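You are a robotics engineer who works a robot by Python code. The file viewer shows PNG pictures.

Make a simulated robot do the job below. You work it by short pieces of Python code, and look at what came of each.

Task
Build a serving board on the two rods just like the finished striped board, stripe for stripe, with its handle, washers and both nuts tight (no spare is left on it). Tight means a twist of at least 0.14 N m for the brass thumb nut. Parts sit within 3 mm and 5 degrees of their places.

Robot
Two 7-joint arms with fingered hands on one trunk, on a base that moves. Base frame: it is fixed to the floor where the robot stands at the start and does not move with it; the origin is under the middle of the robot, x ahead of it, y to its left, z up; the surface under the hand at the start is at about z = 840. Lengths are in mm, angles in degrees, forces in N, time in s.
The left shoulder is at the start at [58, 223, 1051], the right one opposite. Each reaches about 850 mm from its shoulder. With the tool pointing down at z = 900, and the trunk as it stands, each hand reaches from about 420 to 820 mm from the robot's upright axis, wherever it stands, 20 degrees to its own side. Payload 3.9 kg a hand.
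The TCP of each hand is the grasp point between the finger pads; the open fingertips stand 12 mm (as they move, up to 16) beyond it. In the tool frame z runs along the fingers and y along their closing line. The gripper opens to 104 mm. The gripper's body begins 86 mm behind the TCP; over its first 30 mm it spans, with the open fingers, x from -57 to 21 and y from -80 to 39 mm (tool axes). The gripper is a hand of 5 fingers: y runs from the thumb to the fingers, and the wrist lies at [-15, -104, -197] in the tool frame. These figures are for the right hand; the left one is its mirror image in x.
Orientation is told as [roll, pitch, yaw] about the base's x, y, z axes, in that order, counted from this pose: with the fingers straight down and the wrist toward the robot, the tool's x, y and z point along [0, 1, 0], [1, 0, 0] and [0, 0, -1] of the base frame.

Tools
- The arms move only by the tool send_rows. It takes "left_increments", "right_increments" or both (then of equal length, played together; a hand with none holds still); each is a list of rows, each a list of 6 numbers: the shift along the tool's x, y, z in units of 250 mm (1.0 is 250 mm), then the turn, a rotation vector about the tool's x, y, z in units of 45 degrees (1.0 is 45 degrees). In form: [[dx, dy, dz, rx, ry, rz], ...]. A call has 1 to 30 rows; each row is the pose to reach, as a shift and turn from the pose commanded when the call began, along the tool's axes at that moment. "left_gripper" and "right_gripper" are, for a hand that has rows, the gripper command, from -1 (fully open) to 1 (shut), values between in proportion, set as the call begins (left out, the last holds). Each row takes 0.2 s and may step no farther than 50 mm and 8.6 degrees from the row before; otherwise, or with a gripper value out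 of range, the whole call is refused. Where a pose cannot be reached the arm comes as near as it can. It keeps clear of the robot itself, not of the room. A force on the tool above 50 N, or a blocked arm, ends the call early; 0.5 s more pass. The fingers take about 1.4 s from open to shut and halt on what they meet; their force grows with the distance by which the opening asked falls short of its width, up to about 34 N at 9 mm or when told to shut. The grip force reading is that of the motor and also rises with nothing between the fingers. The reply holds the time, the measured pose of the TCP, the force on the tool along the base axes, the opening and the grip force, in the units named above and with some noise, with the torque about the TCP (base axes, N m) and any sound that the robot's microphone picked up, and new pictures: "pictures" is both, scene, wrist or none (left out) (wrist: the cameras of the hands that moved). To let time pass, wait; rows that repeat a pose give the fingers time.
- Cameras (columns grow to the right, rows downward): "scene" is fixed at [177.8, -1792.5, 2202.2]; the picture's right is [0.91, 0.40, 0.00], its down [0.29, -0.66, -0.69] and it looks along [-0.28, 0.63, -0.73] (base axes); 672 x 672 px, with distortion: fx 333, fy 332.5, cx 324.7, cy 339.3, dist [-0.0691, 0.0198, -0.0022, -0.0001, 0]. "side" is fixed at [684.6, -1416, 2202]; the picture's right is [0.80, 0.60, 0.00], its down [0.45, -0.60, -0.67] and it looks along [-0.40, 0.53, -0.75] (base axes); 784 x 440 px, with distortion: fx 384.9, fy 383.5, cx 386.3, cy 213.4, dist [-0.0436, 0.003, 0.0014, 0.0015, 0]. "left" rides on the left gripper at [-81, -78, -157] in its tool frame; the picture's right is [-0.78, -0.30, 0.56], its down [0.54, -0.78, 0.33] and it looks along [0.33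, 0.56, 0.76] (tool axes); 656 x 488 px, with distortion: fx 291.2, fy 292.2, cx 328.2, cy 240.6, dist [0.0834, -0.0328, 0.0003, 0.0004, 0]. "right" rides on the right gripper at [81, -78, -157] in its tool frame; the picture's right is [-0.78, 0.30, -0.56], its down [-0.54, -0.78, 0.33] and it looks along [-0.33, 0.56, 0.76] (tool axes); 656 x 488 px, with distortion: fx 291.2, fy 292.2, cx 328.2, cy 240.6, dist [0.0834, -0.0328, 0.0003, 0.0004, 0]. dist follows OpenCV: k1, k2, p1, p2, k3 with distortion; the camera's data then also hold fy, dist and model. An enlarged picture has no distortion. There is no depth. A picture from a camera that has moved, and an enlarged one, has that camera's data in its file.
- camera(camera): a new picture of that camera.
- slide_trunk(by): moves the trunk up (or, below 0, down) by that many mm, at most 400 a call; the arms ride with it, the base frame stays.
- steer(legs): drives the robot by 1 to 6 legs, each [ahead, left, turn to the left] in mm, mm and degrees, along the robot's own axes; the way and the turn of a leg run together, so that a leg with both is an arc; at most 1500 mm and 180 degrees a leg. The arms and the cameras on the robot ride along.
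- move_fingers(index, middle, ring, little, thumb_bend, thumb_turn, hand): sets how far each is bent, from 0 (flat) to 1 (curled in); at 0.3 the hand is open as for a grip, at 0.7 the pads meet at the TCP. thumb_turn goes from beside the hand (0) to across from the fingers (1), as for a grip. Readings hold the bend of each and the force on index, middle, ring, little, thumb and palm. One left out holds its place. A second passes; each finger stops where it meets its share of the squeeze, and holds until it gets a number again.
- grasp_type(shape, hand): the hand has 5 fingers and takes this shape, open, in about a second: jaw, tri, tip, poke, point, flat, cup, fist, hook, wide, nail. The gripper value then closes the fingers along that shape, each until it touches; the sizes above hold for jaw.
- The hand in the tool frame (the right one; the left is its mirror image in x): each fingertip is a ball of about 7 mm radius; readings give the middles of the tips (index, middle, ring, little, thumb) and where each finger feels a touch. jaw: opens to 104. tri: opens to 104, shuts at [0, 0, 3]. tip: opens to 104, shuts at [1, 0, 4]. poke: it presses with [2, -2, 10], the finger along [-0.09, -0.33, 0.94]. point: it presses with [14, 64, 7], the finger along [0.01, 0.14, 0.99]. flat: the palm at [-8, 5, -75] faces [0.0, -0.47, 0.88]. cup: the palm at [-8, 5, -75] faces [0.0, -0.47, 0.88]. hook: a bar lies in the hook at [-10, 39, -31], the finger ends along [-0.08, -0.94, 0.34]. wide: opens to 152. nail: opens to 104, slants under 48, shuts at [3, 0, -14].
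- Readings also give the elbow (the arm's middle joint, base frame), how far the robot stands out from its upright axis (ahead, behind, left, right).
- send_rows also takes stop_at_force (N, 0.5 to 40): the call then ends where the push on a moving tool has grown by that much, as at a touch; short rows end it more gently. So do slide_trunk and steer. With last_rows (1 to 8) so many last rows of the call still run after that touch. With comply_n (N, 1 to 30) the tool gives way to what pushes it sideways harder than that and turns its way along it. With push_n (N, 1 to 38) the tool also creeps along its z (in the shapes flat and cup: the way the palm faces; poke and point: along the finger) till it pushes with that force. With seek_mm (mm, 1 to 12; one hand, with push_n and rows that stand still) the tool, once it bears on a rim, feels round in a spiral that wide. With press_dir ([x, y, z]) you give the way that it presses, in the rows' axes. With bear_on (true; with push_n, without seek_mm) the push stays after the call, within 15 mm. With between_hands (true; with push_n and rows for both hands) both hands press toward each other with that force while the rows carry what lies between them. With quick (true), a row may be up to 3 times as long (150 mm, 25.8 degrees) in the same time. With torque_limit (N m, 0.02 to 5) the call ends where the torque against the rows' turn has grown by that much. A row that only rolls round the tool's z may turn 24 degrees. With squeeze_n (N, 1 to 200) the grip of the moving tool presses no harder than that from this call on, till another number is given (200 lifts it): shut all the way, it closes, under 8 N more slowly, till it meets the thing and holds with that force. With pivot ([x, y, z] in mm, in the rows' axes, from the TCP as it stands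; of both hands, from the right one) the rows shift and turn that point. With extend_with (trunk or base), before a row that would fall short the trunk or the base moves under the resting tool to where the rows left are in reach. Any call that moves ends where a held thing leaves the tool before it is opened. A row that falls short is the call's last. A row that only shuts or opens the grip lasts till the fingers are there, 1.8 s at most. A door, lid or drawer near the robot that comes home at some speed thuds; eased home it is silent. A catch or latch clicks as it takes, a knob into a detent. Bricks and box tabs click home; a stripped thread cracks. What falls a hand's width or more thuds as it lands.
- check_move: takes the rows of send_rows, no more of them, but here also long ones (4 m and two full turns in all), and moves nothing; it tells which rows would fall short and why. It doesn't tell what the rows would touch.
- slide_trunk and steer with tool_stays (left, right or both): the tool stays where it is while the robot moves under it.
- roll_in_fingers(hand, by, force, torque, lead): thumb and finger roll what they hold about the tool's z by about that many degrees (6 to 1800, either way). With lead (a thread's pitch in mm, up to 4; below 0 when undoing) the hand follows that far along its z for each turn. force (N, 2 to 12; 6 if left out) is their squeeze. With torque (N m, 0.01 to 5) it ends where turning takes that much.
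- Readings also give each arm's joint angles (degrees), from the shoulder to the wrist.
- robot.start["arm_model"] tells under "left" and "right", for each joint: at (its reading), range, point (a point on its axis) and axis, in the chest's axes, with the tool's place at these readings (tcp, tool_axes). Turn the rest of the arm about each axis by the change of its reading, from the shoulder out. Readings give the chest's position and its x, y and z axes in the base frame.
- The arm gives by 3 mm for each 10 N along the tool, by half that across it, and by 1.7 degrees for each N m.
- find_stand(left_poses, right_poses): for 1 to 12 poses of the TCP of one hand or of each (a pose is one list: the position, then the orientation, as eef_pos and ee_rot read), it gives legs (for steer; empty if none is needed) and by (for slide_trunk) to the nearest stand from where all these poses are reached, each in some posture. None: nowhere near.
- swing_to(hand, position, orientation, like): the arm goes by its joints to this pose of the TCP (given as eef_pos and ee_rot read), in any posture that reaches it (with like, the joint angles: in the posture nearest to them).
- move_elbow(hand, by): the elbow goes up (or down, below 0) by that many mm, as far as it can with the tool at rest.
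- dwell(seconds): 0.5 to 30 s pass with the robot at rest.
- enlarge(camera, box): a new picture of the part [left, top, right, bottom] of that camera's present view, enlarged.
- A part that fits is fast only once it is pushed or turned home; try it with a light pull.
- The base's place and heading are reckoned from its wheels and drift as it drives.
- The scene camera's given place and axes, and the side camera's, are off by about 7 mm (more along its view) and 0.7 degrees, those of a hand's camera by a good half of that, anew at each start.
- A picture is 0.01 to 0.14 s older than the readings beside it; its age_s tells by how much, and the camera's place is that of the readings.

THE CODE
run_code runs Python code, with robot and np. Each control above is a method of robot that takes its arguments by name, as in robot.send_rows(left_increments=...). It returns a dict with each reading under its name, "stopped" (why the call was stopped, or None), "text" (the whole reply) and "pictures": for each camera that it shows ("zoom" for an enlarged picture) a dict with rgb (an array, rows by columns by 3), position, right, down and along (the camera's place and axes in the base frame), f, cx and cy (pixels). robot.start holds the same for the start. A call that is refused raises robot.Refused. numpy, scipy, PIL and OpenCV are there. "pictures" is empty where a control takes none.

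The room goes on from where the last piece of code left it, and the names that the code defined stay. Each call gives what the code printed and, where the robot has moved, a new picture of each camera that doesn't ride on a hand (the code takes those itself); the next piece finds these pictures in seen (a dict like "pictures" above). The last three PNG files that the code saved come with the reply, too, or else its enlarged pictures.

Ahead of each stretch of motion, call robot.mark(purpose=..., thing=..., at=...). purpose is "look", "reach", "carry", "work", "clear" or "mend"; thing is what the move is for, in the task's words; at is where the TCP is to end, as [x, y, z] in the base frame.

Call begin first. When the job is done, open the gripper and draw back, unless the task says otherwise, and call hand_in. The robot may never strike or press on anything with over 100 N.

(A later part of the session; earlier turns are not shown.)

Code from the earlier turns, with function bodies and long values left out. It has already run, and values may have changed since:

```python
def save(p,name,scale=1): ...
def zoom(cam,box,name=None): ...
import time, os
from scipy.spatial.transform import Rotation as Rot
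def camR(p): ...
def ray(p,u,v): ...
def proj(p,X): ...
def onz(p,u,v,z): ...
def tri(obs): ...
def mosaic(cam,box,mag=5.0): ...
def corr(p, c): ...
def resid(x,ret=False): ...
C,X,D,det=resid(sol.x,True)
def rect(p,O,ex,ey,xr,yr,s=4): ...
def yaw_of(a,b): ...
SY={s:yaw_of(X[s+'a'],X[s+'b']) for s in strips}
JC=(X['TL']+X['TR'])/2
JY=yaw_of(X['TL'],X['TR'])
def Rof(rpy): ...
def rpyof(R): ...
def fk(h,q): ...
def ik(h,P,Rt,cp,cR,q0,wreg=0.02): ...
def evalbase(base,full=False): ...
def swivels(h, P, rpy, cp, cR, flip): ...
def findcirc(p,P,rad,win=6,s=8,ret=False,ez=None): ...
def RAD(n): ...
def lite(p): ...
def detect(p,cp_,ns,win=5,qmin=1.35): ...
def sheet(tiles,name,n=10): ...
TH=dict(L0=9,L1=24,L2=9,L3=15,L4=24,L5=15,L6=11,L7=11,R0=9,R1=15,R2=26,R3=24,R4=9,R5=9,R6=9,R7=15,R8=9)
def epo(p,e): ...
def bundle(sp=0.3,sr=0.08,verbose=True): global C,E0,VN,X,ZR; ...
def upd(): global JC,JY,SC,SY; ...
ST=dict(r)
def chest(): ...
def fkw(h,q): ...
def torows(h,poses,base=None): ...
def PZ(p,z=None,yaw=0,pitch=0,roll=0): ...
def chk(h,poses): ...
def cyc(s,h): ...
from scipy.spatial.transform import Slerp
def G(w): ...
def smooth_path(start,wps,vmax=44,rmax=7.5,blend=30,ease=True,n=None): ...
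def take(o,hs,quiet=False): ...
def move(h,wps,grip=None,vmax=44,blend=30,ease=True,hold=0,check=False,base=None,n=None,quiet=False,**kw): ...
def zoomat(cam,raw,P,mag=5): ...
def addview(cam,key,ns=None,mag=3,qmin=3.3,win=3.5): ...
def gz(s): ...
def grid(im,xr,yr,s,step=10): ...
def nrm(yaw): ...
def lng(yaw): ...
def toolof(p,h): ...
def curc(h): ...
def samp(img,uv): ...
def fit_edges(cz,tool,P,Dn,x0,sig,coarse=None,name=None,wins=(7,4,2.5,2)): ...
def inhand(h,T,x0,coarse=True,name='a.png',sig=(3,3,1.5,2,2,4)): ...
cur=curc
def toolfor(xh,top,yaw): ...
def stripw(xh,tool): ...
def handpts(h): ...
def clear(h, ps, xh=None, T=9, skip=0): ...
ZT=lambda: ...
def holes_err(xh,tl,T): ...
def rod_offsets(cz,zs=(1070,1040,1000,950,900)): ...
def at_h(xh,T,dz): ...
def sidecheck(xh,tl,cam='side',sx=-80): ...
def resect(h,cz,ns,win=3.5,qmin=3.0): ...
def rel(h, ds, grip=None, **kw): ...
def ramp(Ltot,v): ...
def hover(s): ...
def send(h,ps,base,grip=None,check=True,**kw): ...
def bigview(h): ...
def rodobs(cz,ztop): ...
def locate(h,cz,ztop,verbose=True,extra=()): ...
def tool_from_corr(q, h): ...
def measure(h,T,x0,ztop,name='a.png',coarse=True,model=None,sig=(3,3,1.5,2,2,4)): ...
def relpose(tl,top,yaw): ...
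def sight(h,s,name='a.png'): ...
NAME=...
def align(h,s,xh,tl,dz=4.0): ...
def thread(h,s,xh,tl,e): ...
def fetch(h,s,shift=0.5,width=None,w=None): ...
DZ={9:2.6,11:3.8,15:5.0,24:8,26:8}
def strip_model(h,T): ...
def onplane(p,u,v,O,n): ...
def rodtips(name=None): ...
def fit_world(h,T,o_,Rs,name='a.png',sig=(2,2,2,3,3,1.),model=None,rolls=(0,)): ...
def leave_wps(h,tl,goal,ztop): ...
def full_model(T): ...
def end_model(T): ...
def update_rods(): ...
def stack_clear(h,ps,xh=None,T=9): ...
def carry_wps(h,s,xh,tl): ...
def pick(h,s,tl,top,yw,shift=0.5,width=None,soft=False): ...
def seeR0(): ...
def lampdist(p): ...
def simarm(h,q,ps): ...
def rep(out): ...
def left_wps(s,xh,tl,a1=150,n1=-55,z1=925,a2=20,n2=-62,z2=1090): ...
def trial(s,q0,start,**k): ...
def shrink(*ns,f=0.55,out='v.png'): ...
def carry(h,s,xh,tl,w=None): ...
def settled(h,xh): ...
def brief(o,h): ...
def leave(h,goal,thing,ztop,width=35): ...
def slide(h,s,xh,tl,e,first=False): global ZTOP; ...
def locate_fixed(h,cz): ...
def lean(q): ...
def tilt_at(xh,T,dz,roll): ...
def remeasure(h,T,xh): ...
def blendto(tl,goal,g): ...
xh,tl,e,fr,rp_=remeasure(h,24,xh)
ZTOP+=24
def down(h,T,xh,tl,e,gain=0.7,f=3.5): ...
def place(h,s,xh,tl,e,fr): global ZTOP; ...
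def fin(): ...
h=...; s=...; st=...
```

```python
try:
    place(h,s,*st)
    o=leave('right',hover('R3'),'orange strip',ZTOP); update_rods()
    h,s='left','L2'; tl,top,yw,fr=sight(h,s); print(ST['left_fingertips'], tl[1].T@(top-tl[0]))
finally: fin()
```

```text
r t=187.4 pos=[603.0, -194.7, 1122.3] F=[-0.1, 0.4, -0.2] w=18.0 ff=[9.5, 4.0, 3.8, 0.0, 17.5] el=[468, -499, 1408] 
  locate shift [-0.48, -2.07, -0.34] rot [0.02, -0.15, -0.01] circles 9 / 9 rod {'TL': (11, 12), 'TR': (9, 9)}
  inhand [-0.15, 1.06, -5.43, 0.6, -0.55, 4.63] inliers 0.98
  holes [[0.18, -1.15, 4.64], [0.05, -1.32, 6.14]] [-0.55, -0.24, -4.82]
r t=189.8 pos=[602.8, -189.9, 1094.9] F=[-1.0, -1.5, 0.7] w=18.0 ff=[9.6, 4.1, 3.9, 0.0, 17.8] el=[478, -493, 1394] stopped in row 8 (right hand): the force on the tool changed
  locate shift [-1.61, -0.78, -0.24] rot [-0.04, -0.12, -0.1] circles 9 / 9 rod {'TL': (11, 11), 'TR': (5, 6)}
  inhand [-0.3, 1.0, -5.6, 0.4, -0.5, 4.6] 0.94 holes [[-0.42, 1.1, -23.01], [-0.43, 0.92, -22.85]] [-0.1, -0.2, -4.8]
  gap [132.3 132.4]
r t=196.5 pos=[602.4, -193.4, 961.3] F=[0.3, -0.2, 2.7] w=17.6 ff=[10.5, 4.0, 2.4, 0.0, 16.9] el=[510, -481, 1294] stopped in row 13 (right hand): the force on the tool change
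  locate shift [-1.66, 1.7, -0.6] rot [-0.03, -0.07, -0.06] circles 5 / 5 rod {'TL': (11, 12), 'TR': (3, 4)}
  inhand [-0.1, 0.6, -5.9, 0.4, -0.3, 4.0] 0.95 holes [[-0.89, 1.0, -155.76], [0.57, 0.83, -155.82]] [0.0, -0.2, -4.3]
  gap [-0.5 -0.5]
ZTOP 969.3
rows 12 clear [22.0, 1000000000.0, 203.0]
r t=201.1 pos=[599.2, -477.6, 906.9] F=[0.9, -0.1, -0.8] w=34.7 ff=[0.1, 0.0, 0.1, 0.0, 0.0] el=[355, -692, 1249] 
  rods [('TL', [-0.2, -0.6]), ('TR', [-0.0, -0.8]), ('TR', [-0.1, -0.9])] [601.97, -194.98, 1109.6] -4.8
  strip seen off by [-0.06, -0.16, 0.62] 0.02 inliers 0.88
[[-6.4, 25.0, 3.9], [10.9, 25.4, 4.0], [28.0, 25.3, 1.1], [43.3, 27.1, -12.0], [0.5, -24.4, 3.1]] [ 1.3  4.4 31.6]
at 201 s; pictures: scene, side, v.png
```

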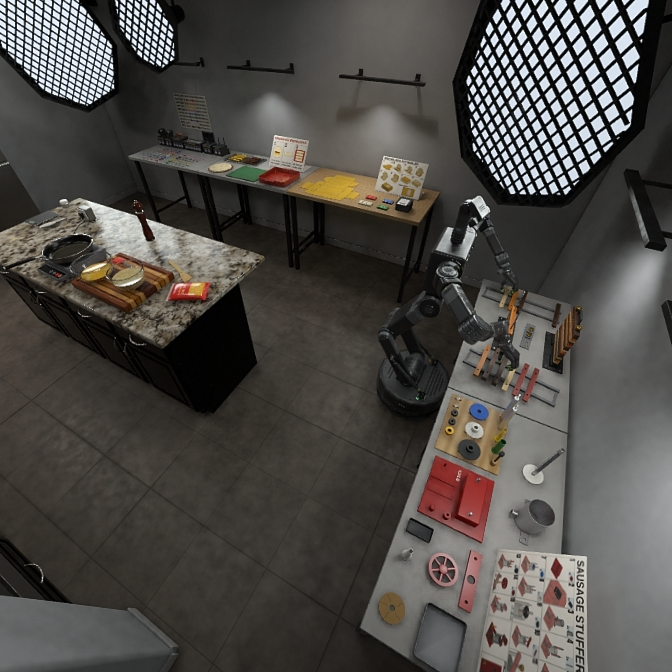

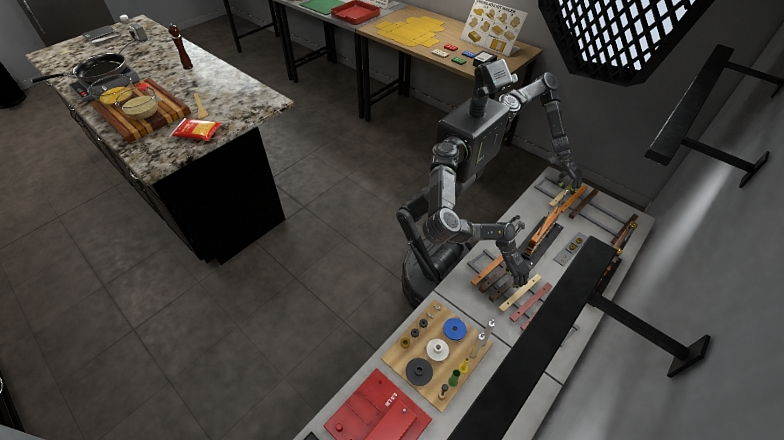

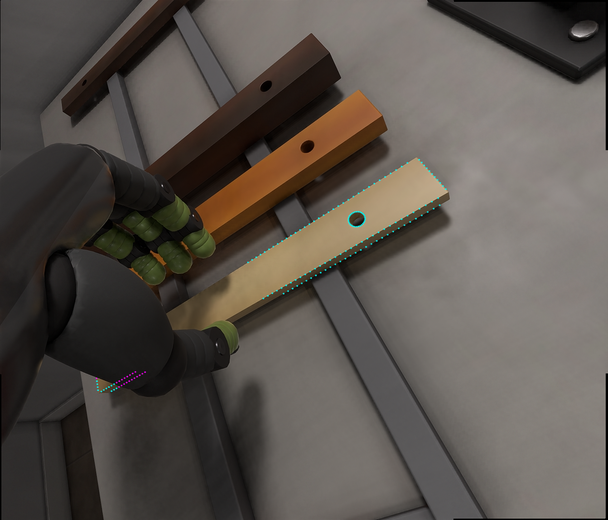

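```python
def pick_tight(h,s,tl,top,yw,zturn,off,off2,pitchpath=False):
    T=TH[s]; n=nrm(yw); zg=top[2]-DZ[T]
    robot.mark(purpose='reach',thing=NAME[s]+' strip',at=(top-n*off2-[0,0,DZ[T]]).round(1).tolist())
    ps=smooth_path(tl,[PZ(top-n*off,top[2]+16,yw)],vmax=14,ease=False)+[PZ(top-n*off,top[2]+z,yw) for z in np.linspace(16,zturn,5)[1:]]
    ps+=[PZ(top-n*(off+(off2-off)*t),top[2]+zturn+(zg-top[2]-zturn)*t,yw) for t in(.5,1)]
    o=send(h,ps,tl,stop_at_force=4)
    t2=cur(h); x0=relpose(t2,top,yw); z=mosaic(h,[110,130,460,420] if h=='right' else [196,130,546,420],2.7); P,Dn=strip_model(h,T)
    x,fr=fit_edges(corr(z,C[h]),t2,P,Dn,x0,np.array([2,3,2,.3,.3,3]),(np.arange(-2,2.1,1),np.arange(-5,3.1,.75),np.arange(-6,6.1,.5)),'b.png')
    print('  before closing',x.round(1).tolist(),round(fr,2),o.get(h+'_touch'))
    assert fr>0.7 and x[2]+DZ[T]<2.6 and max(ST[h+'_finger forces'])<3,'not at depth'
    dz=float(np.clip(x[2]+DZ[T],-2.5,2.5)); dx=float(np.clip(x[0],-2,2))
    o=take(robot.send_rows(**{h+'_increments':[[dx/250,-max(dz,0)*.5/250,dz/250,0,0,0]]*4,h+'_gripper':1},squeeze_n=18),[h]); print('  tips',ST[h+'_fingertips'])
    sg=1 if h=='right' else -1
    xh,tl,cz=inhand(h,T,np.array([0,-1,-DZ[T],0,0,3.5*sg]),name='b.png'); assert xh[2]<-1.2 and 13<ST[h+'_gripper_width']<25
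    return xh,tl
def place(h,s,xh,tl,e,fr):
    global ZTOP
    T=TH[s]; assert fr>0.65
    mk=lambda:robot.mark(purpose='carry',thing=NAME[s]+' strip',at=[round(JC[0],1),round(JC[1],1),round(ZTOP+T+xh[2],1)])
    mk(); send(h,[blendto(tl,at_h(xh,T,8),.9),at_h(xh,T,4.5)],tl,check=False)
    x2,tl,q,fr=measure(h,T,xh,ZTOP); e,rp_=holes_err(x2,tl,T); print('  holes',e.round(2).tolist(),rp_.round(2).tolist())
    assert np.abs(e[:,:2]).max()<2.2 and fr>0.65
    xh=x2
    if ZTOP-JC[2]<-28:
        o=send(h,[blendto(tl,at_h(xh,T,z),.55) for z in(e[:,2].mean()-1.2,-1,-5,-11,-17)],tl,stop_at_force=3.5,check=False)
        x2,tl,q,fr=measure(h,T,xh,ZTOP,coarse=False); d=np.abs(x2-xh)
        xh=(xh+x2)/2 if d[4]<1 else x2
        e,rp_=holes_err(xh,tl,T); print('  holes',e.round(2).tolist(),rp_.round(2).tolist()); assert not o['stopped'] and fr>0.65 and abs(rp_[0])<2.2
    for k in range(3):
        o=down(h,T,xh,tl,e,gain=.8)
        x2,tl,e,fr,rp_=remeasure(h,T,xh); gap=e[:,2]+JC[2]-ZTOP; print('  gap',gap.round(1))
        if np.abs(gap).max()<2.8: ZTOP+=T; print('ZTOP',ZTOP); return
        assert fr>0.7 and o['stopped'] and e[:,2].max()<-3 and k<2,'not down'
        xh=x2
        if abs(rp_[0])>1.2:
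            robot.mark(purpose='mend',thing=NAME[s]+' strip',at=tl[0].round(1).tolist())
            zh=e[:,2].max(); send(h,[tilt_at(xh,T,(e[:,2].mean()+zh)/2+.5,rp_[0]*.55),tilt_at(xh,T,zh+1,rp_[0]*.2)],tl,stop_at_force=6)
            xh,tl,e,fr,rp_=remeasure(h,T,xh); assert fr>0.7 and abs(rp_[0])<2.5; mk()
try:
    xh,tl=pick_tight(h,s,tl,top,yw,1.0,5.6,8.0)
    st=carry(h,s,settled(h,xh),tl)
finally: fin()
```

```text
l t=203.9 pos=[579.5, 156.3, 861.5] F=[0.3, 1.0, -0.9] w=34.8 ff=[0.0, 0.0, 0.0, 0.1, 0.1] el=[301, 356, 1237] 
  before closing [-1.5, 4.4, -2.9, -0.2, -0.0, -0.6] 0.96 None
l t=205.2 pos=[580.6, 155.6, 861.2] F=[-0.7, 0.0, -0.1] w=19.7 ff=[9.3, 3.9, 2.3, 0.0, 15.5] el=[297, 360, 1235] 
  tips [[-5.8, 17.1, 4.0], [10.3, 16.0, 3.5], [26.3, 14.6, 0.6], [43.0, 14.2, -12.1], [-1.0, -18.1, 2.5]]
inhand left [-1.6 -0.3 -2.9  0.5 -0.2 -6. ] inliers 1.0
   ('min lamp', 70, [385.0, 327.0, 1281.0], 'end', [536.0, 140.0, 1315.0], [102.0, 26.0, -88.0, 121.0, 66.0, -91.0, 89.0], 'err', np.float64(0.0))
   ('min lamp', 113, [316.0, 355.0, 1228.0], 'end', [544.0, 134.0, 1269.0], [93.0, 25.0, -78.0, 121.0, 61.0, -99.0, 85.0], 'err', np.float64(0.0))
rows 15 clear [14.0, 10.0, 210.0] 18
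l t=209.7 pos=[603.1, -192.7, 1126.5] F=[0.6, -0.1, -0.7] w=17.8 ff=[9.3, 4.5, 3.2, 0.0, 16.8] el=[541, 141, 1287] 
  locate shift [1.44, -1.06, 0.17] rot [0.02, 0.02, 0.01] circles 13 / 13 rod {'TL': (9, 9), 'TR': (10, 10)}
  inhand [-0.98, -0.87, -2.78, 1.09, -0.67, -4.05] inliers 0.99
  holes [[3.34, 1.06, 11.04], [-0.16, 0.93, 12.17]] [-0.42, 1.07, -6.06]
at 210 s; pictures: scene, side, v.png
```

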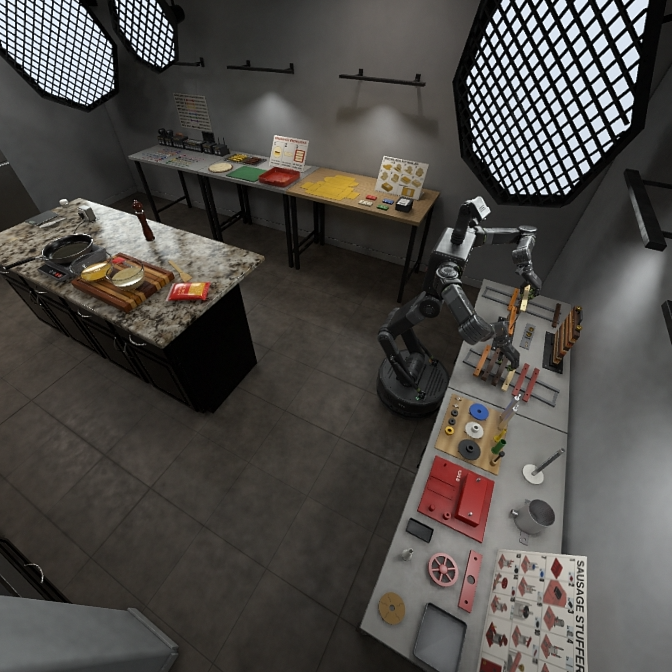

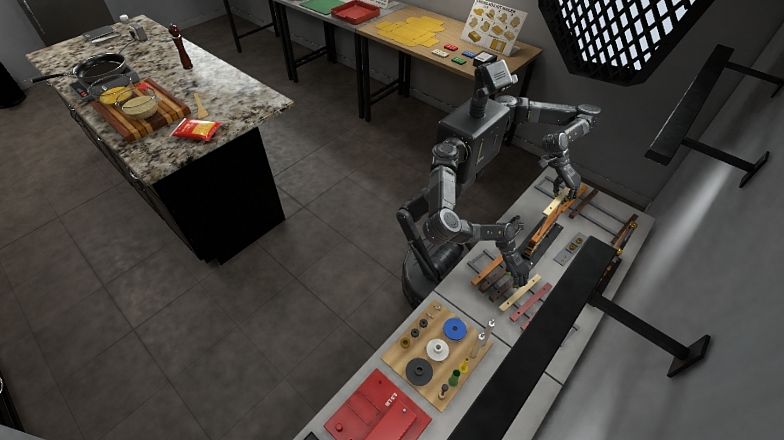

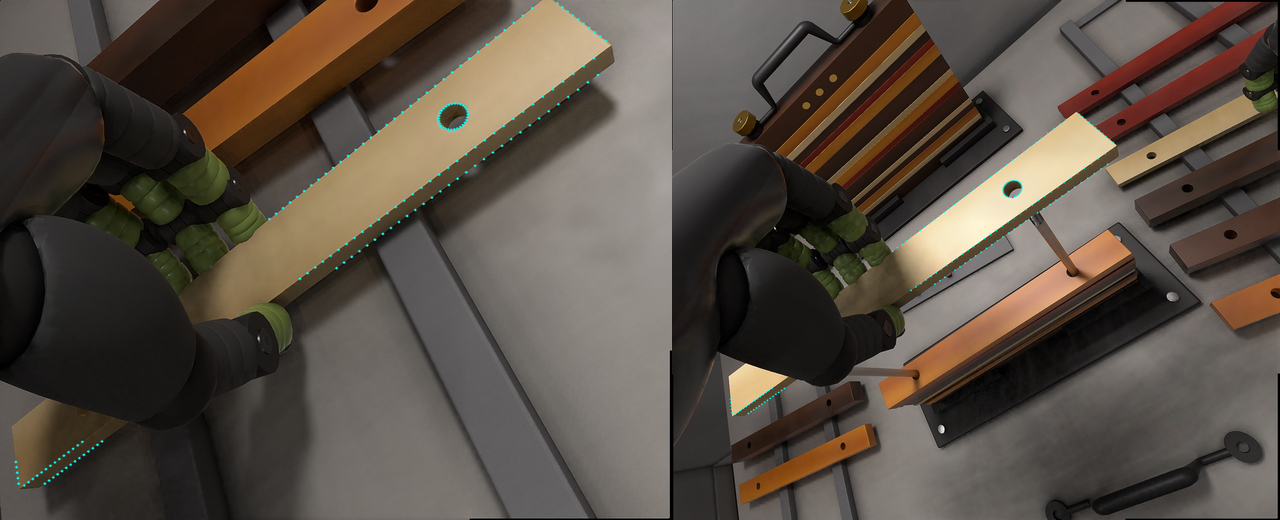

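```python
def settled(h,xh): return np.array([xh[0],xh[1]-(.4 if h=='left' else 0),xh[2],xh[3],xh[4],xh[5]*(0.9 if h=='right' else .72)])
DZ[24]=7
try:
    place(h,s,*st)
    g=hover('L3'); g=(g[0]-nrm(SY['L3'])*5+[0,0,6],g[1]); o=leave('left',g,'cream strip',ZTOP); update_rods()
    h,s='right','R3'; st=fetch(h,s,shift=1.5,width=31)
finally: fin()
```

```text
l t=210.5 pos=[602.4, -193.7, 1120.4] F=[0.2, -0.1, -0.6] w=17.8 ff=[9.3, 4.4, 3.2, 0.0, 16.9] el=[544, 136, 1286] 
  locate shift [0.22, -0.96, -0.74] rot [-0.02, -0.0, -0.01] circles 12 / 12 rod {'TL': (8, 8), 'TR': (10, 10)}
  inhand [-0.97, -0.87, -2.75, 1.16, -0.67, -4.03] inliers 1.0
  holes [[-0.64, -0.44, 4.95], [-0.64, -0.61, 5.44]] [-0.19, -0.05, -4.8]
l t=211.9 pos=[601.0, -193.1, 1099.5] F=[0.5, 0.0, -0.8] w=17.8 ff=[9.3, 4.5, 3.2, 0.0, 16.9] el=[542, 138, 1270] 
  locate shift [0.63, -1.32, -1.03] rot [-0.09, -0.07, -0.04] circles 11 / 13 rod {'TL': (6, 6), 'TR': (10, 10)}
  inhand [-1.0, -0.79, -2.64, 1.1, -0.68, -4.01] inliers 0.94
  holes [[-0.04, 0.72, -16.64], [-0.05, 0.55, -16.01]] [-0.24, -0.06, -4.81]
l t=218.7 pos=[602.8, -193.0, 974.0] F=[0.0, 1.0, 1.1] w=18.1 ff=[10.1, 4.0, 3.2, 0.1, 17.2] el=[536, 133, 1200] stopped in row 14 (left hand): the force on the tool changed
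  locate shift [1.45, -0.41, -1.1] rot [-0.05, -0.02, -0.07] circles 6 / 6 rod {'TL': (3, 3), 'TR': (10, 10)}
  inhand [-1.1, -1.3, -3.0, 0.4, -0.6, -4.0] 0.94 holes [[-0.24, -0.66, -140.65], [-0.24, -0.83, -141.38]] [0.2, -0.6, -4.8]
  gap [-0.4 -1.1]
ZTOP 978.3
   ('min lamp', 105, [330.0, 351.0, 1233.0], 'end', [323.0, 353.0, 1235.0], [81.0, 81.0, -110.0, 117.0, 41.0, -38.0, 56.0], 'err', np.float64(0.0))
rows 13 clear [21.0, 1000000000.0, 205.0]
l t=223.5 pos=[633.4, 146.4, 906.1] F=[-0.8, -0.7, -0.5] w=33.8 ff=[0.0, 0.1, 0.1, 0.1, 0.0] el=[322, 352, 1235] 
  rods [('TL', [-0.3, -0.6]), ('TR', [-0.3, -0.9]), ('TR', [-0.5, -1.0])] [601.76, -195.07, 1109.6] -4.89
  strip seen off by [0.06, -0.34, 0.64] 0.02 inliers 0.97
r t=224.9 pos=[599.8, -479.2, 869.7] F=[0.7, -0.1, 0.1] w=31.9 ff=[0.0, 0.0, 0.0, 0.0, 0.1] el=[364, -685, 1228] 
  before closing [-0.4, 0.3, -7.2, 0.1, 0.5, 0.3] 0.98
r t=226.4 pos=[599.9, -480.4, 870.7] F=[0.1, -0.3, 1.5] w=18.0 ff=[9.2, 4.3, 2.8, 0.0, 16.0] el=[360, -690, 1227] 
  tips [[5.5, 16.2, 4.2], [-11.4, 14.4, 3.8], [-28.0, 13.2, -0.1], [-42.2, 12.7, -11.7], [0.5, -18.0, 3.4]]
inhand right [ 0.1  0.4 -7.1  0.1  0.   4.3] inliers 0.98
rows 14 clear [32.0, 10.0, 204.0] 32
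r t=230.5 pos=[599.8, -194.2, 1138.2] F=[-0.1, 0.2, -1.3] w=18.4 ff=[8.7, 5.0, 2.5, 0.1, 16.2] el=[473, -507, 1393] 
  locate shift [-0.65, -0.4, -0.58] rot [0.02, -0.21, -0.04] circles 7 / 7 rod {'TL': (9, 9), 'TR': (7, 8)}
  inhand [-0.36, 0.48, -7.25, -0.08, -0.29, 3.89] inliers 0.95
  holes [[-3.17, -1.81, 12.95], [-2.88, -1.96, 13.69]] [-0.28, -0.19, -4.79]
at 230 s; pictures: scene, side, v.png
```

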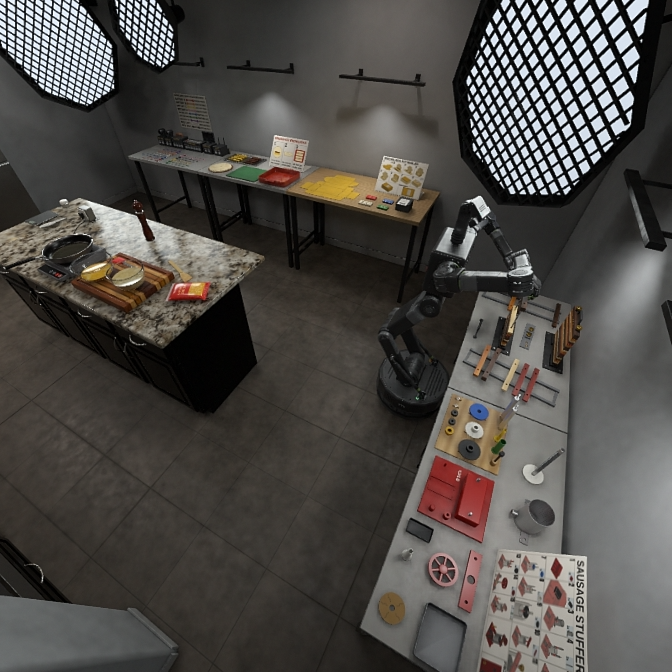

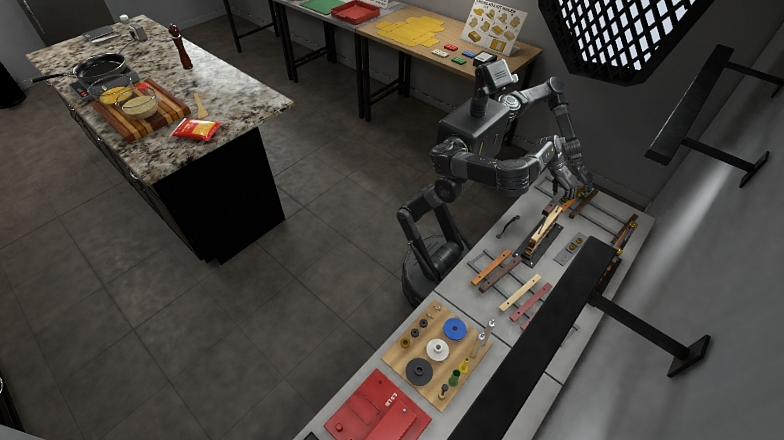

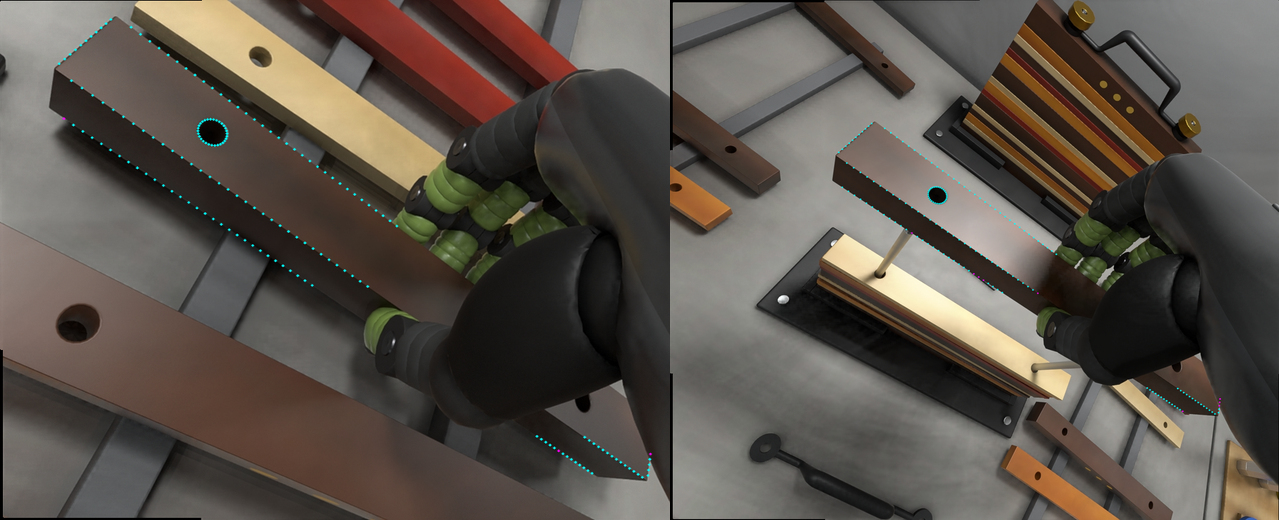

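```python
DZ[15]=4.5
try:
    place(h,s,*st)
    o=leave('right',hover('R6'),'thick dark strip',ZTOP); update_rods()
    h,s='left','L3'; tl,top,yw,fr=sight(h,s); tips=ST['left_fingertips']; print(tips); assert fr>0.7
    off=min(tips[0][1],tips[1][1])-19.1
    xh,tl=pick_tight(h,s,tl,top,yw,3.5,off,off+5.5)
    st=carry(h,s,settled(h,xh),tl)
finally: fin()
```

```text
r t=231.3 pos=[603.3, -191.5, 1129.8] F=[-0.2, 0.1, -0.8] w=18.4 ff=[8.6, 5.0, 2.5, 0.1, 16.2] el=[476, -504, 1392] 
  locate shift [-0.04, -1.4, 0.89] rot [-0.02, -0.14, 0.02] circles 6 / 6 rod {'TL': (9, 9), 'TR': (6, 7)}
  inhand [-0.36, 0.48, -7.25, -0.08, -0.29, 3.88] inliers 0.97
  holes [[0.29, 0.3, 4.82], [0.56, 0.14, 4.75]] [0.01, 0.02, -4.8]
r t=232.8 pos=[604.1, -192.3, 1108.4] F=[-0.5, 0.4, -0.9] w=18.4 ff=[8.7, 4.9, 2.6, 0.0, 16.3] el=[480, -501, 1378] 
  locate shift [-1.2, -0.81, -0.47] rot [0.04, -0.09, 0.05] circles 6 / 6 rod {'TL': (9, 9), 'TR': (4, 5)}
  inhand [-0.43, 0.46, -7.23, -0.1, -0.22, 3.59] inliers 0.95
  holes [[0.47, 1.18, -17.48], [1.28, 1.03, -17.83]] [0.11, 0.08, -4.6]
r t=239.2 pos=[603.5, -193.1, 993.3] F=[0.0, 2.2, -0.3] w=18.1 ff=[8.6, 5.2, 2.5, 0.1, 16.5] el=[504, -484, 1314] stopped in row 12 (right hand): the force on the tool change
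  locate shift [-1.41, -0.93, -1.41] rot [0.01, -0.15, 0.1] circles 5 / 5 rod {'TL': (7, 8), 'TR': (1, 2)}
  inhand [-0.3, 0.4, -7.2, -0.0, -0.2, 3.5] 0.89 holes [[-0.35, -0.84, -131.66], [-0.13, -0.99, -132.02]] [0.1, 0.1, -4.8]
  gap [-0.4 -0.7]
ZTOP 1002.3
rows 16 clear [23.0, 1000000000.0, 147.0]
r t=243.9 pos=[749.2, -515.3, 895.6] F=[0.2, 0.5, -0.3] w=35.0 ff=[0.0, 0.0, 0.0, 0.0, 0.0] el=[424, -642, 1254] 
  rods [('TL', [-0.3, -0.6]), ('TR', [-0.4, -0.8]), ('TR', [-0.5, -1.0])] [601.72, -195.05, 1109.6] -4.91
  strip seen off by [-0.18, -0.61, -0.93] 0.02 inliers 0.87
[[-5.9, 25.4, 4.2], [9.3, 25.1, 3.7], [28.3, 25.5, 0.6], [43.5, 26.6, -12.3], [0.0, -24.9, 1.9]]
l t=246.4 pos=[626.5, 146.9, 863.4] F=[0.7, 0.1, -1.1] w=33.8 ff=[0.1, 0.2, 0.0, 0.0, 0.0] el=[331, 348, 1225] 
  before closing [0.9, 5.1, -5.2, 0.1, 0.2, -1.8] 0.97 None
l t=247.6 pos=[628.3, 147.2, 864.8] F=[-0.2, 1.0, 0.0] w=16.6 ff=[10.4, 3.7, 2.3, 0.0, 16.0] el=[331, 348, 1225] 
  tips [[-5.8, 16.1, 4.8], [10.8, 16.1, 3.3], [28.4, 16.3, 1.6], [43.0, 12.7, -12.3], [-0.9, -17.3, 2.4]]
inhand left [ 0.7 -1.2 -4.5  0.9  0.1 -2.7] inliers 1.0
   ('min lamp', 65, [407.0, 312.0, 1295.0], 'end', [535.0, 133.0, 1329.0], [105.0, 25.0, -90.0, 121.0, 67.0, -91.0, 94.0], 'err', np.float64(0.0))
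   ('min lamp', 109, [324.0, 353.0, 1230.0], 'end', [546.0, 125.0, 1267.0], [92.0, 24.0, -77.0, 121.0, 60.0, -103.0, 88.0], 'err', np.float64(0.0))
rows 15 clear [16.0, 10.0, 213.0] 10
Traceback (most recent call last):
  File "code85", line 9, in <module>
    st=carry(h,s,settled(h,xh),tl)
  File "code72", line 18, in carry
    return _carry(h,s,xh,tl,w)
  File "code63", line 50, in carry
    w=w or carry_wps(h,s,xh,tl); ps=smooth_path(tl,w,blend=45); c=clear(h,[tl]+ps,xh,TH[s]); c2=stack_clear(h,[tl]+ps,xh,TH[s]); print('rows',len(ps),'clear',c,c2); assert c[0]>8 and c[1]>8 and c[2]>15 and c2>12
                                                                                                                                                                            ^^^^^^^^^^^^^^^^^^^^^^^^^^^^^^^^^^^^^^^
AssertionError
at 248 s; pictures: scene, side, v.png
```

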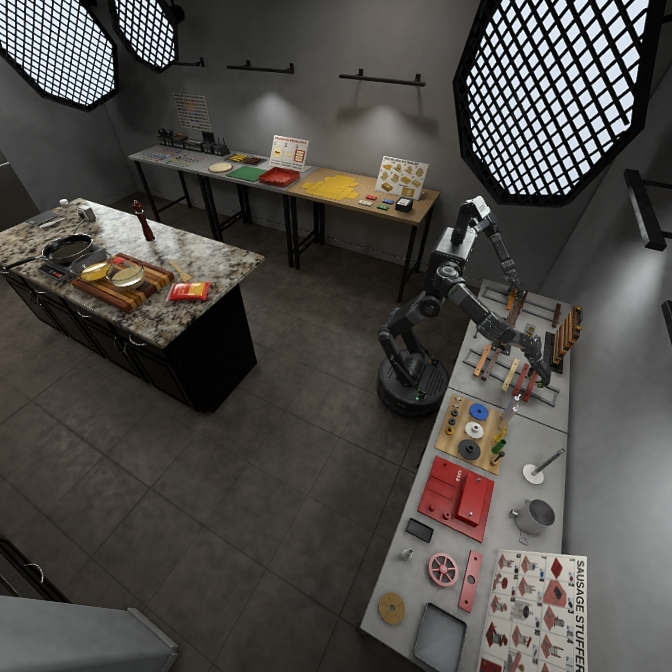

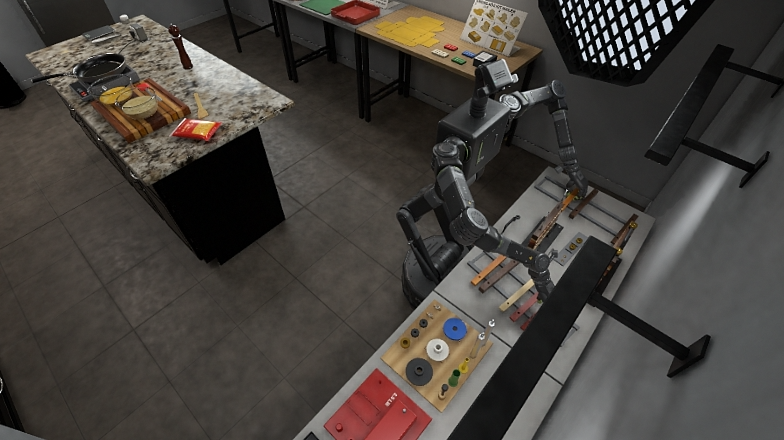

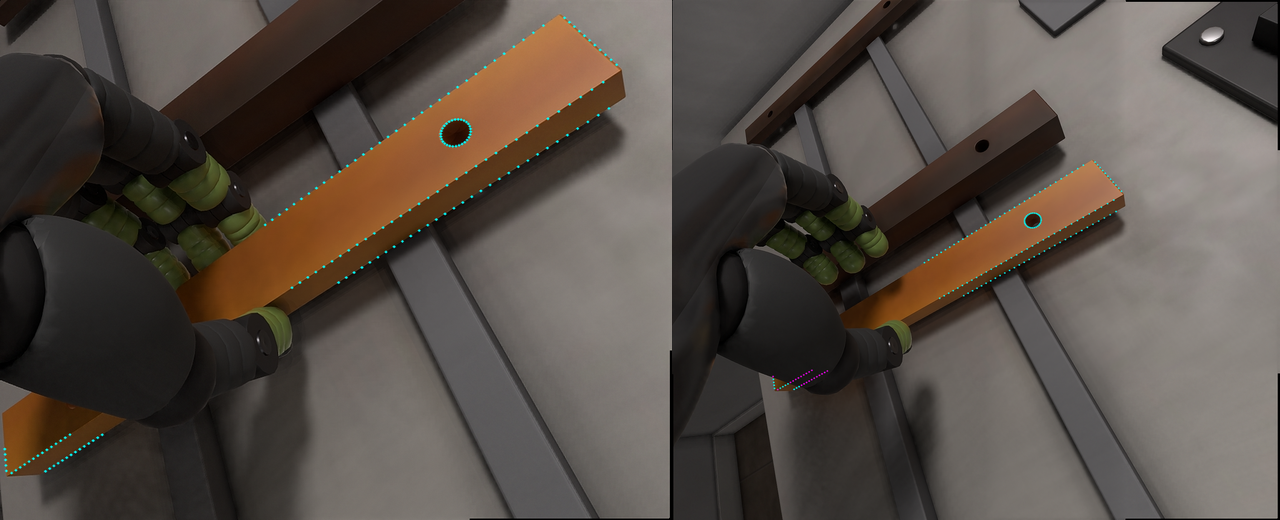

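```python
def left_wps(s,xh,tl,a1=150,n1=-76,z1=922,a2=5,n2=-72,z2=1060):
    T=TH[s]; n,l=nrm(JY),lng(JY); far=(tl[0]-JC)@n
    w=[(tl[0]+[0,0,38],tl[1])]
    p0=JC+l*275+n*-48; p0[2]=920; w.append(toolfor(xh,p0,JY-2))
    p1=JC+l*a1+n*n1; p1[2]=z1; p2=JC+l*a2+n*n2; p2[2]=z2
    p3=JC+n*-34; p3[2]=ZT()+T+24
    p4=JC+n*-8; p4[2]=ZT()+T+24
    fin=JC.copy(); fin[2]=ZT()+T+13
    return w+[toolfor(xh,p,JY) for p in(p1,p2,p3,p4,fin)]
try:
    xs=settled(h,xh); xs[5]=-2.7
    st=carry(h,s,xs,tl)
    place(h,s,*st)
    o=leave('left',hover('L7'),'orange strip',ZTOP); update_rods()
finally: fin()
```

```text
('min lamp', 65, [406.0, 313.0, 1294.0], 'end', [535.0, 134.0, 1328.0], [105.0, 25.0, -90.0, 121.0, 67.0, -91.0, 93.0], 'err', np.float64(0.0))
   ('min lamp', 109, [318.0, 355.0, 1231.0], 'end', [546.0, 127.0, 1268.0], [92.0, 24.0, -77.0, 121.0, 60.0, -102.0, 87.0], 'err', np.float64(0.0))
rows 15 clear [15.0, 10.0, 212.0] 11
Traceback (most recent call last):
  File "code86", line 16, in <module>
    finally: fin()
             ~~~^^
  File "code80", line 28, in fin
    def fin(): shrink(*[n for n in('b.png','a.png') if os.path.exists(n)])
               ~~~~~~^^^^^^^^^^^^^^^^^^^^^^^^^^^^^^^^^^^^^^^^^^^^^^^^^^^^^
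  File "code72", line 9, in shrink
    W.save(out)
    ~~~~~~^^^^^
ValueError: cannot write empty image
at 248 s; pictures: none, as the robot has not moved
```

```python
def fin():
    ns=[n for n in('b.png','a.png') if os.path.exists(n)]
    if ns: shrink(*ns)
KW=dict(a1=140,n1=-85,z1=915,a2=5,n2=-85,z2=1050)
try:
    st=carry(h,s,xs,tl)
    place(h,s,*st)
finally: fin()
```

```text
('min lamp', 65, [406.0, 313.0, 1294.0], 'end', [535.0, 134.0, 1328.0], [105.0, 25.0, -90.0, 121.0, 67.0, -91.0, 93.0], 'err', np.float64(0.0))
   ('min lamp', 109, [318.0, 355.0, 1231.0], 'end', [547.0, 125.0, 1259.0], [91.0, 23.0, -75.0, 121.0, 59.0, -103.0, 87.0], 'err', np.float64(0.0))
rows 15 clear [27.0, 10.0, 212.0] 19
l t=252.1 pos=[602.7, -193.3, 1131.3] F=[0.2, -0.4, 0.3] w=15.9 ff=[10.8, 3.9, 2.6, 0.1, 17.5] el=[543, 136, 1296] 
  locate shift [0.95, -0.8, -0.07] rot [0.03, 0.05, 0.08] circles 10 / 11 rod {'TL': (6, 6), 'TR': (7, 7)}
  inhand [0.74, -1.26, -4.24, 0.32, 0.62, -2.98] inliers 0.99
  holes [[0.31, 1.62, 12.35], [0.35, 1.48, 10.4]] [0.69, -0.2, -4.9]
l t=253.0 pos=[601.9, -193.8, 1125.6] F=[0.1, -0.7, -0.7] w=15.2 ff=[10.6, 4.0, 2.8, 0.1, 17.4] el=[540, 137, 1291] 
  locate shift [0.4, -0.25, -0.76] rot [-0.01, -0.03, -0.0] circles 10 / 11 rod {'TL': (5, 5), 'TR': (7, 7)}
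  inhand [0.76, -1.33, -4.11, -0.0, 0.48, -2.57] inliers 0.98
  holes [[0.2, -0.25, 4.36], [-0.89, -0.39, 5.19]] [-0.31, -0.36, -5.3]
l t=254.5 pos=[602.8, -194.5, 1104.5] F=[0.1, -0.2, -0.9] w=15.2 ff=[10.6, 4.0, 2.8, 0.1, 17.4] el=[542, 136, 1277] 
  locate shift [0.23, -0.93, -0.85] rot [0.02, 0.07, 0.08] circles 9 / 9 rod {'TL': (2, 3), 'TR': (7, 7)}
  inhand [0.77, -1.31, -4.09, -0.07, 0.51, -2.58] inliers 0.99
  holes [[0.28, 0.46, -16.53], [0.63, 0.31, -15.93]] [-0.23, -0.32, -4.78]
l t=259.5 pos=[601.9, -195.1, 1011.4] F=[0.7, 0.1, 2.6] w=15.0 ff=[10.8, 4.2, 3.8, 0.0, 18.3] el=[541, 135, 1228] 
  locate shift [1.12, -0.28, -1.09] rot [-0.04, 0.01, 0.08] circles 4 / 4 rod {'TL': (2, 2), 'TR': (7, 7)}
  inhand [0.5, -1.6, -4.5, -0.1, 0.4, -2.5] 0.94 holes [[-0.31, -0.4, -107.87], [-0.29, -0.54, -108.15]] [0.1, -0.2, -4.9]
  gap [-0.6 -0.9]
ZTOP 1017.3
at 260 s; pictures: scene, side, v.png
```

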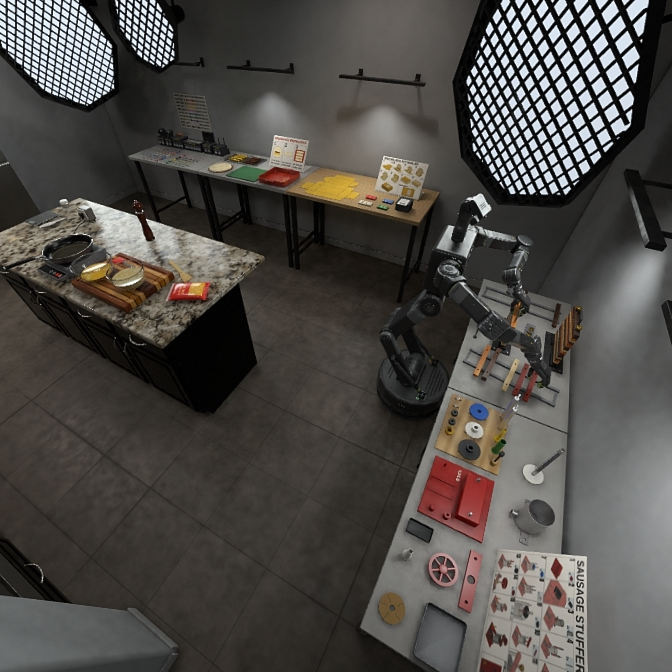

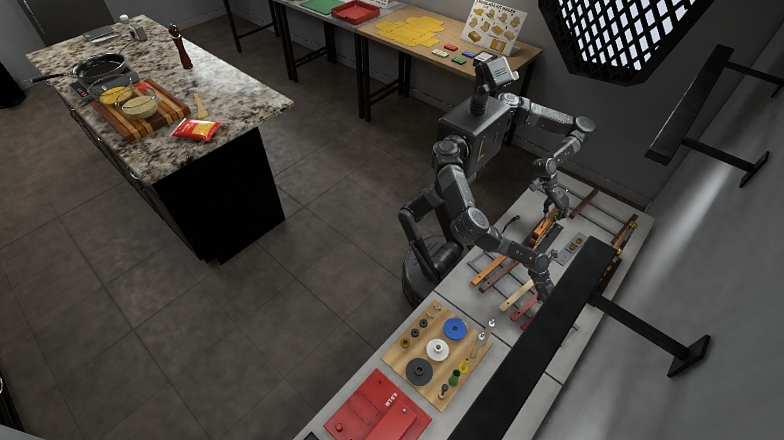

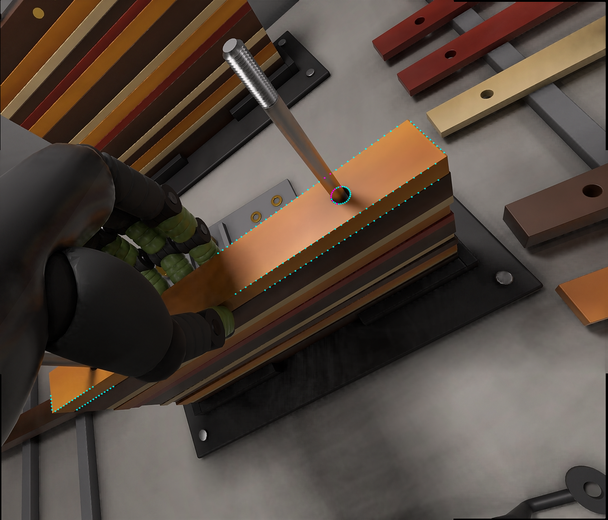

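```python
import inspect
tl=cur('left'); goal=hover('L7')
w=leave_wps('left',tl,goal,ZTOP); ps=smooth_path(tl,w,blend=28)
for p in ps: print(p[0].round(), round((p[0]-JC)@nrm(JY)), round((p[0]-JC)@lng(JY)), stack_clear('left',[p,p]))
print(rep(simarm('left',ST['left_joint angles'],[tl]+ps)))
```

```text
[ 601. -196. 1034.] 0 -1 7
[ 568. -193. 1043.] -34 -1 16
[ 532. -185. 1040.] -70 5 27
[ 527. -158. 1018.] -78 31 31
[ 529. -126.  990.] -78 63 19
[532. -94. 963.] -78 95 13
[535. -62. 935.] -78 127 12
[547. -32. 916.] -69 158 23
[576.  -3. 914.] -42 189 52
[608.  25. 913.] -13 220 71
[642.  49. 912.] 19 246 56
[682.  59. 913.] 58 260 56
[723.  69. 913.] 98 273 69
[764.  78. 914.] 139 286 82
[805.  88. 914.] 179 299 109
[847.  97. 915.] 219 312 143
[883. 102. 906.] 255 320 172
[894. 101. 897.] 266 320 180
('min lamp', 125, [394.0, 322.0, 1220.0], 'end', [513.0, 194.0, 1191.0], [78.0, 36.0, -100.0, 47.0, 87.0, -34.0, 11.0], 'err', np.float64(0.0))
at 260 s; pictures: none, as the robot has not moved
```

```python
src=inspect.getsource(leave_wps).replace('n*78','n*84')
exec(src)
tl=cur('left'); ps=smooth_path(tl,leave_wps('left',tl,hover('L7'),ZTOP),blend=28); print(stack_clear('left',ps[1:]))
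leave('left',hover('L7'),'orange strip',ZTOP); update_rods()
```

```text
14
   ('min lamp', 124, [394.0, 322.0, 1220.0], 'end', [513.0, 193.0, 1192.0], [78.0, 36.0, -100.0, 47.0, 88.0, -34.0, 11.0], 'err', np.float64(0.0))
rows 18 clear [24.0, 1000000000.0, 115.0]
l t=265.2 pos=[897.3, 100.7, 893.4] F=[-0.2, -0.2, 0.7] w=34.1 ff=[0.0, 0.0, 0.0, 0.1, 0.0] el=[518, 182, 1204] 
  rods [('TL', [-0.4, -0.6]), ('TR', [-0.4, -0.8]), ('TR', [-0.5, -1.0])] [601.7, -195.05, 1109.6] -4.91
at 265 s; pictures: scene, side, 1299_zoom.png, 1301_zoom.png, 1303_zoom.png
```

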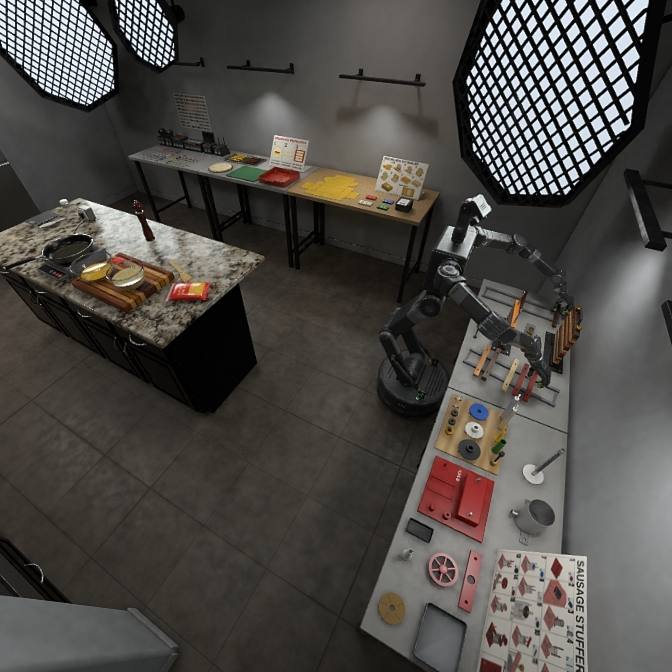

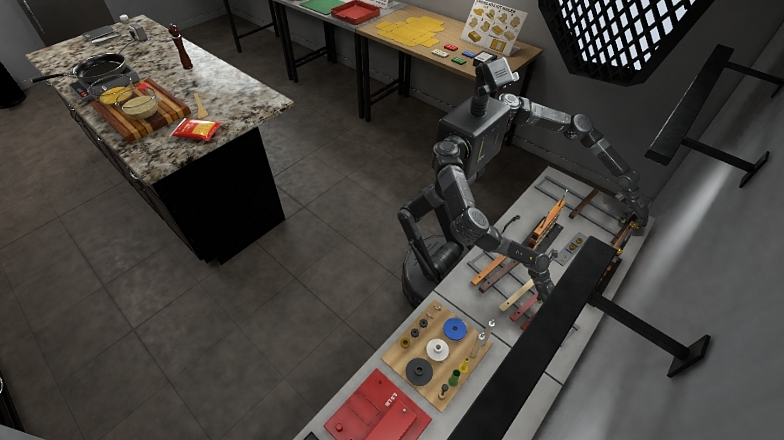

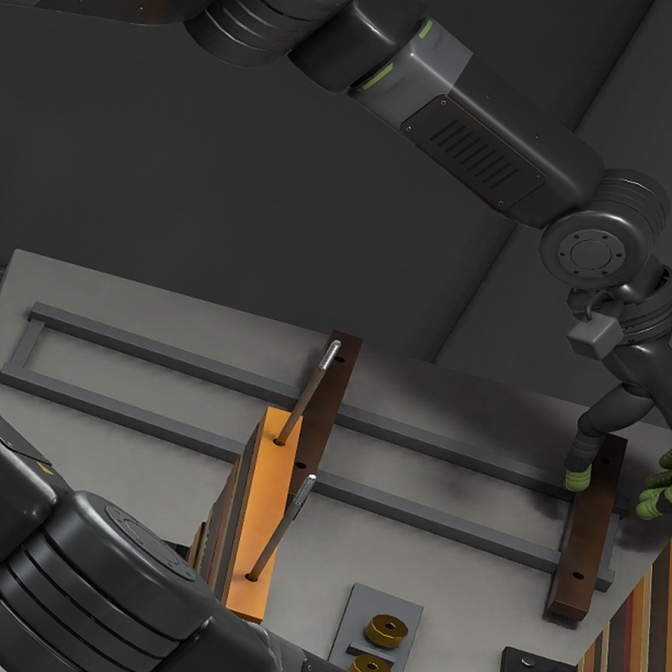

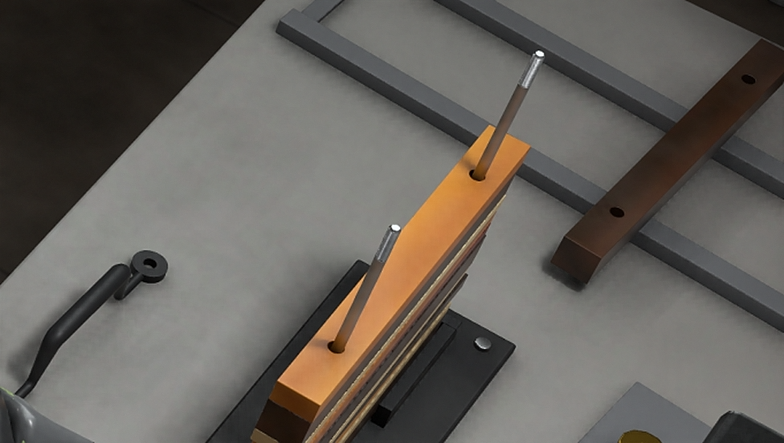

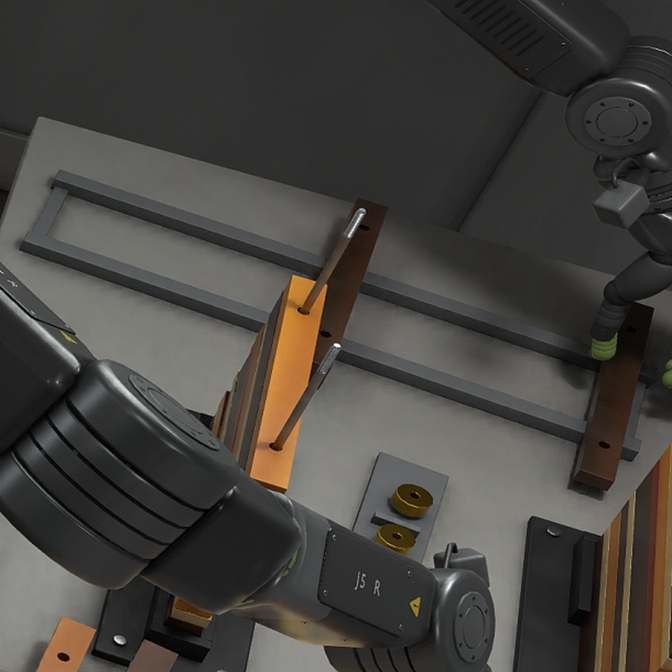

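```python
h,s='right','R6'
try:
    st=fetch(h,s,shift=0)
finally: fin()
```

```text
strip seen off by [-0.49, -0.28, -0.3] 0.04 inliers 0.96
r t=266.9 pos=[749.8, -517.3, 860.9] F=[0.6, -0.8, -0.4] w=35.0 ff=[0.1, 0.1, 0.1, 0.0, 0.0] el=[433, -634, 1238] 
  before closing [0.7, -1.1, -2.6, 0.0, 0.2, -0.0] 0.99
r t=268.7 pos=[750.0, -515.6, 859.1] F=[0.0, -0.1, -0.7] w=17.5 ff=[10.8, 3.9, 2.1, 0.1, 16.7] el=[432, -628, 1236] 
  tips [[5.4, 16.1, 5.0], [-10.8, 14.9, 3.0], [-27.4, 14.0, 0.0], [-42.9, 10.7, -12.4], [1.2, -18.1, 3.0]]
inhand right [-0.4 -0.2 -3.1  0.4  0.2  5.7] inliers 1.0
rows 15 clear [23.0, 10.0, 88.0] 101
r t=273.2 pos=[604.1, -191.6, 1127.1] F=[-0.5, -1.0, -0.5] w=16.7 ff=[9.7, 4.0, 2.7, 0.1, 16.3] el=[469, -494, 1418] 
  locate shift [-0.26, -0.86, -0.02] rot [0.02, -0.15, -0.03] circles 6 / 7 rod {'TL': (6, 6), 'TR': (3, 3)}
  inhand [-1.06, -0.12, -2.98, -0.62, 0.08, 3.44] inliers 0.91
  holes [[-2.57, -0.15, 12.02], [2.01, -0.23, 11.99]] [0.0, -1.03, -3.27]
at 273 s; pictures: scene, side, v.png
```

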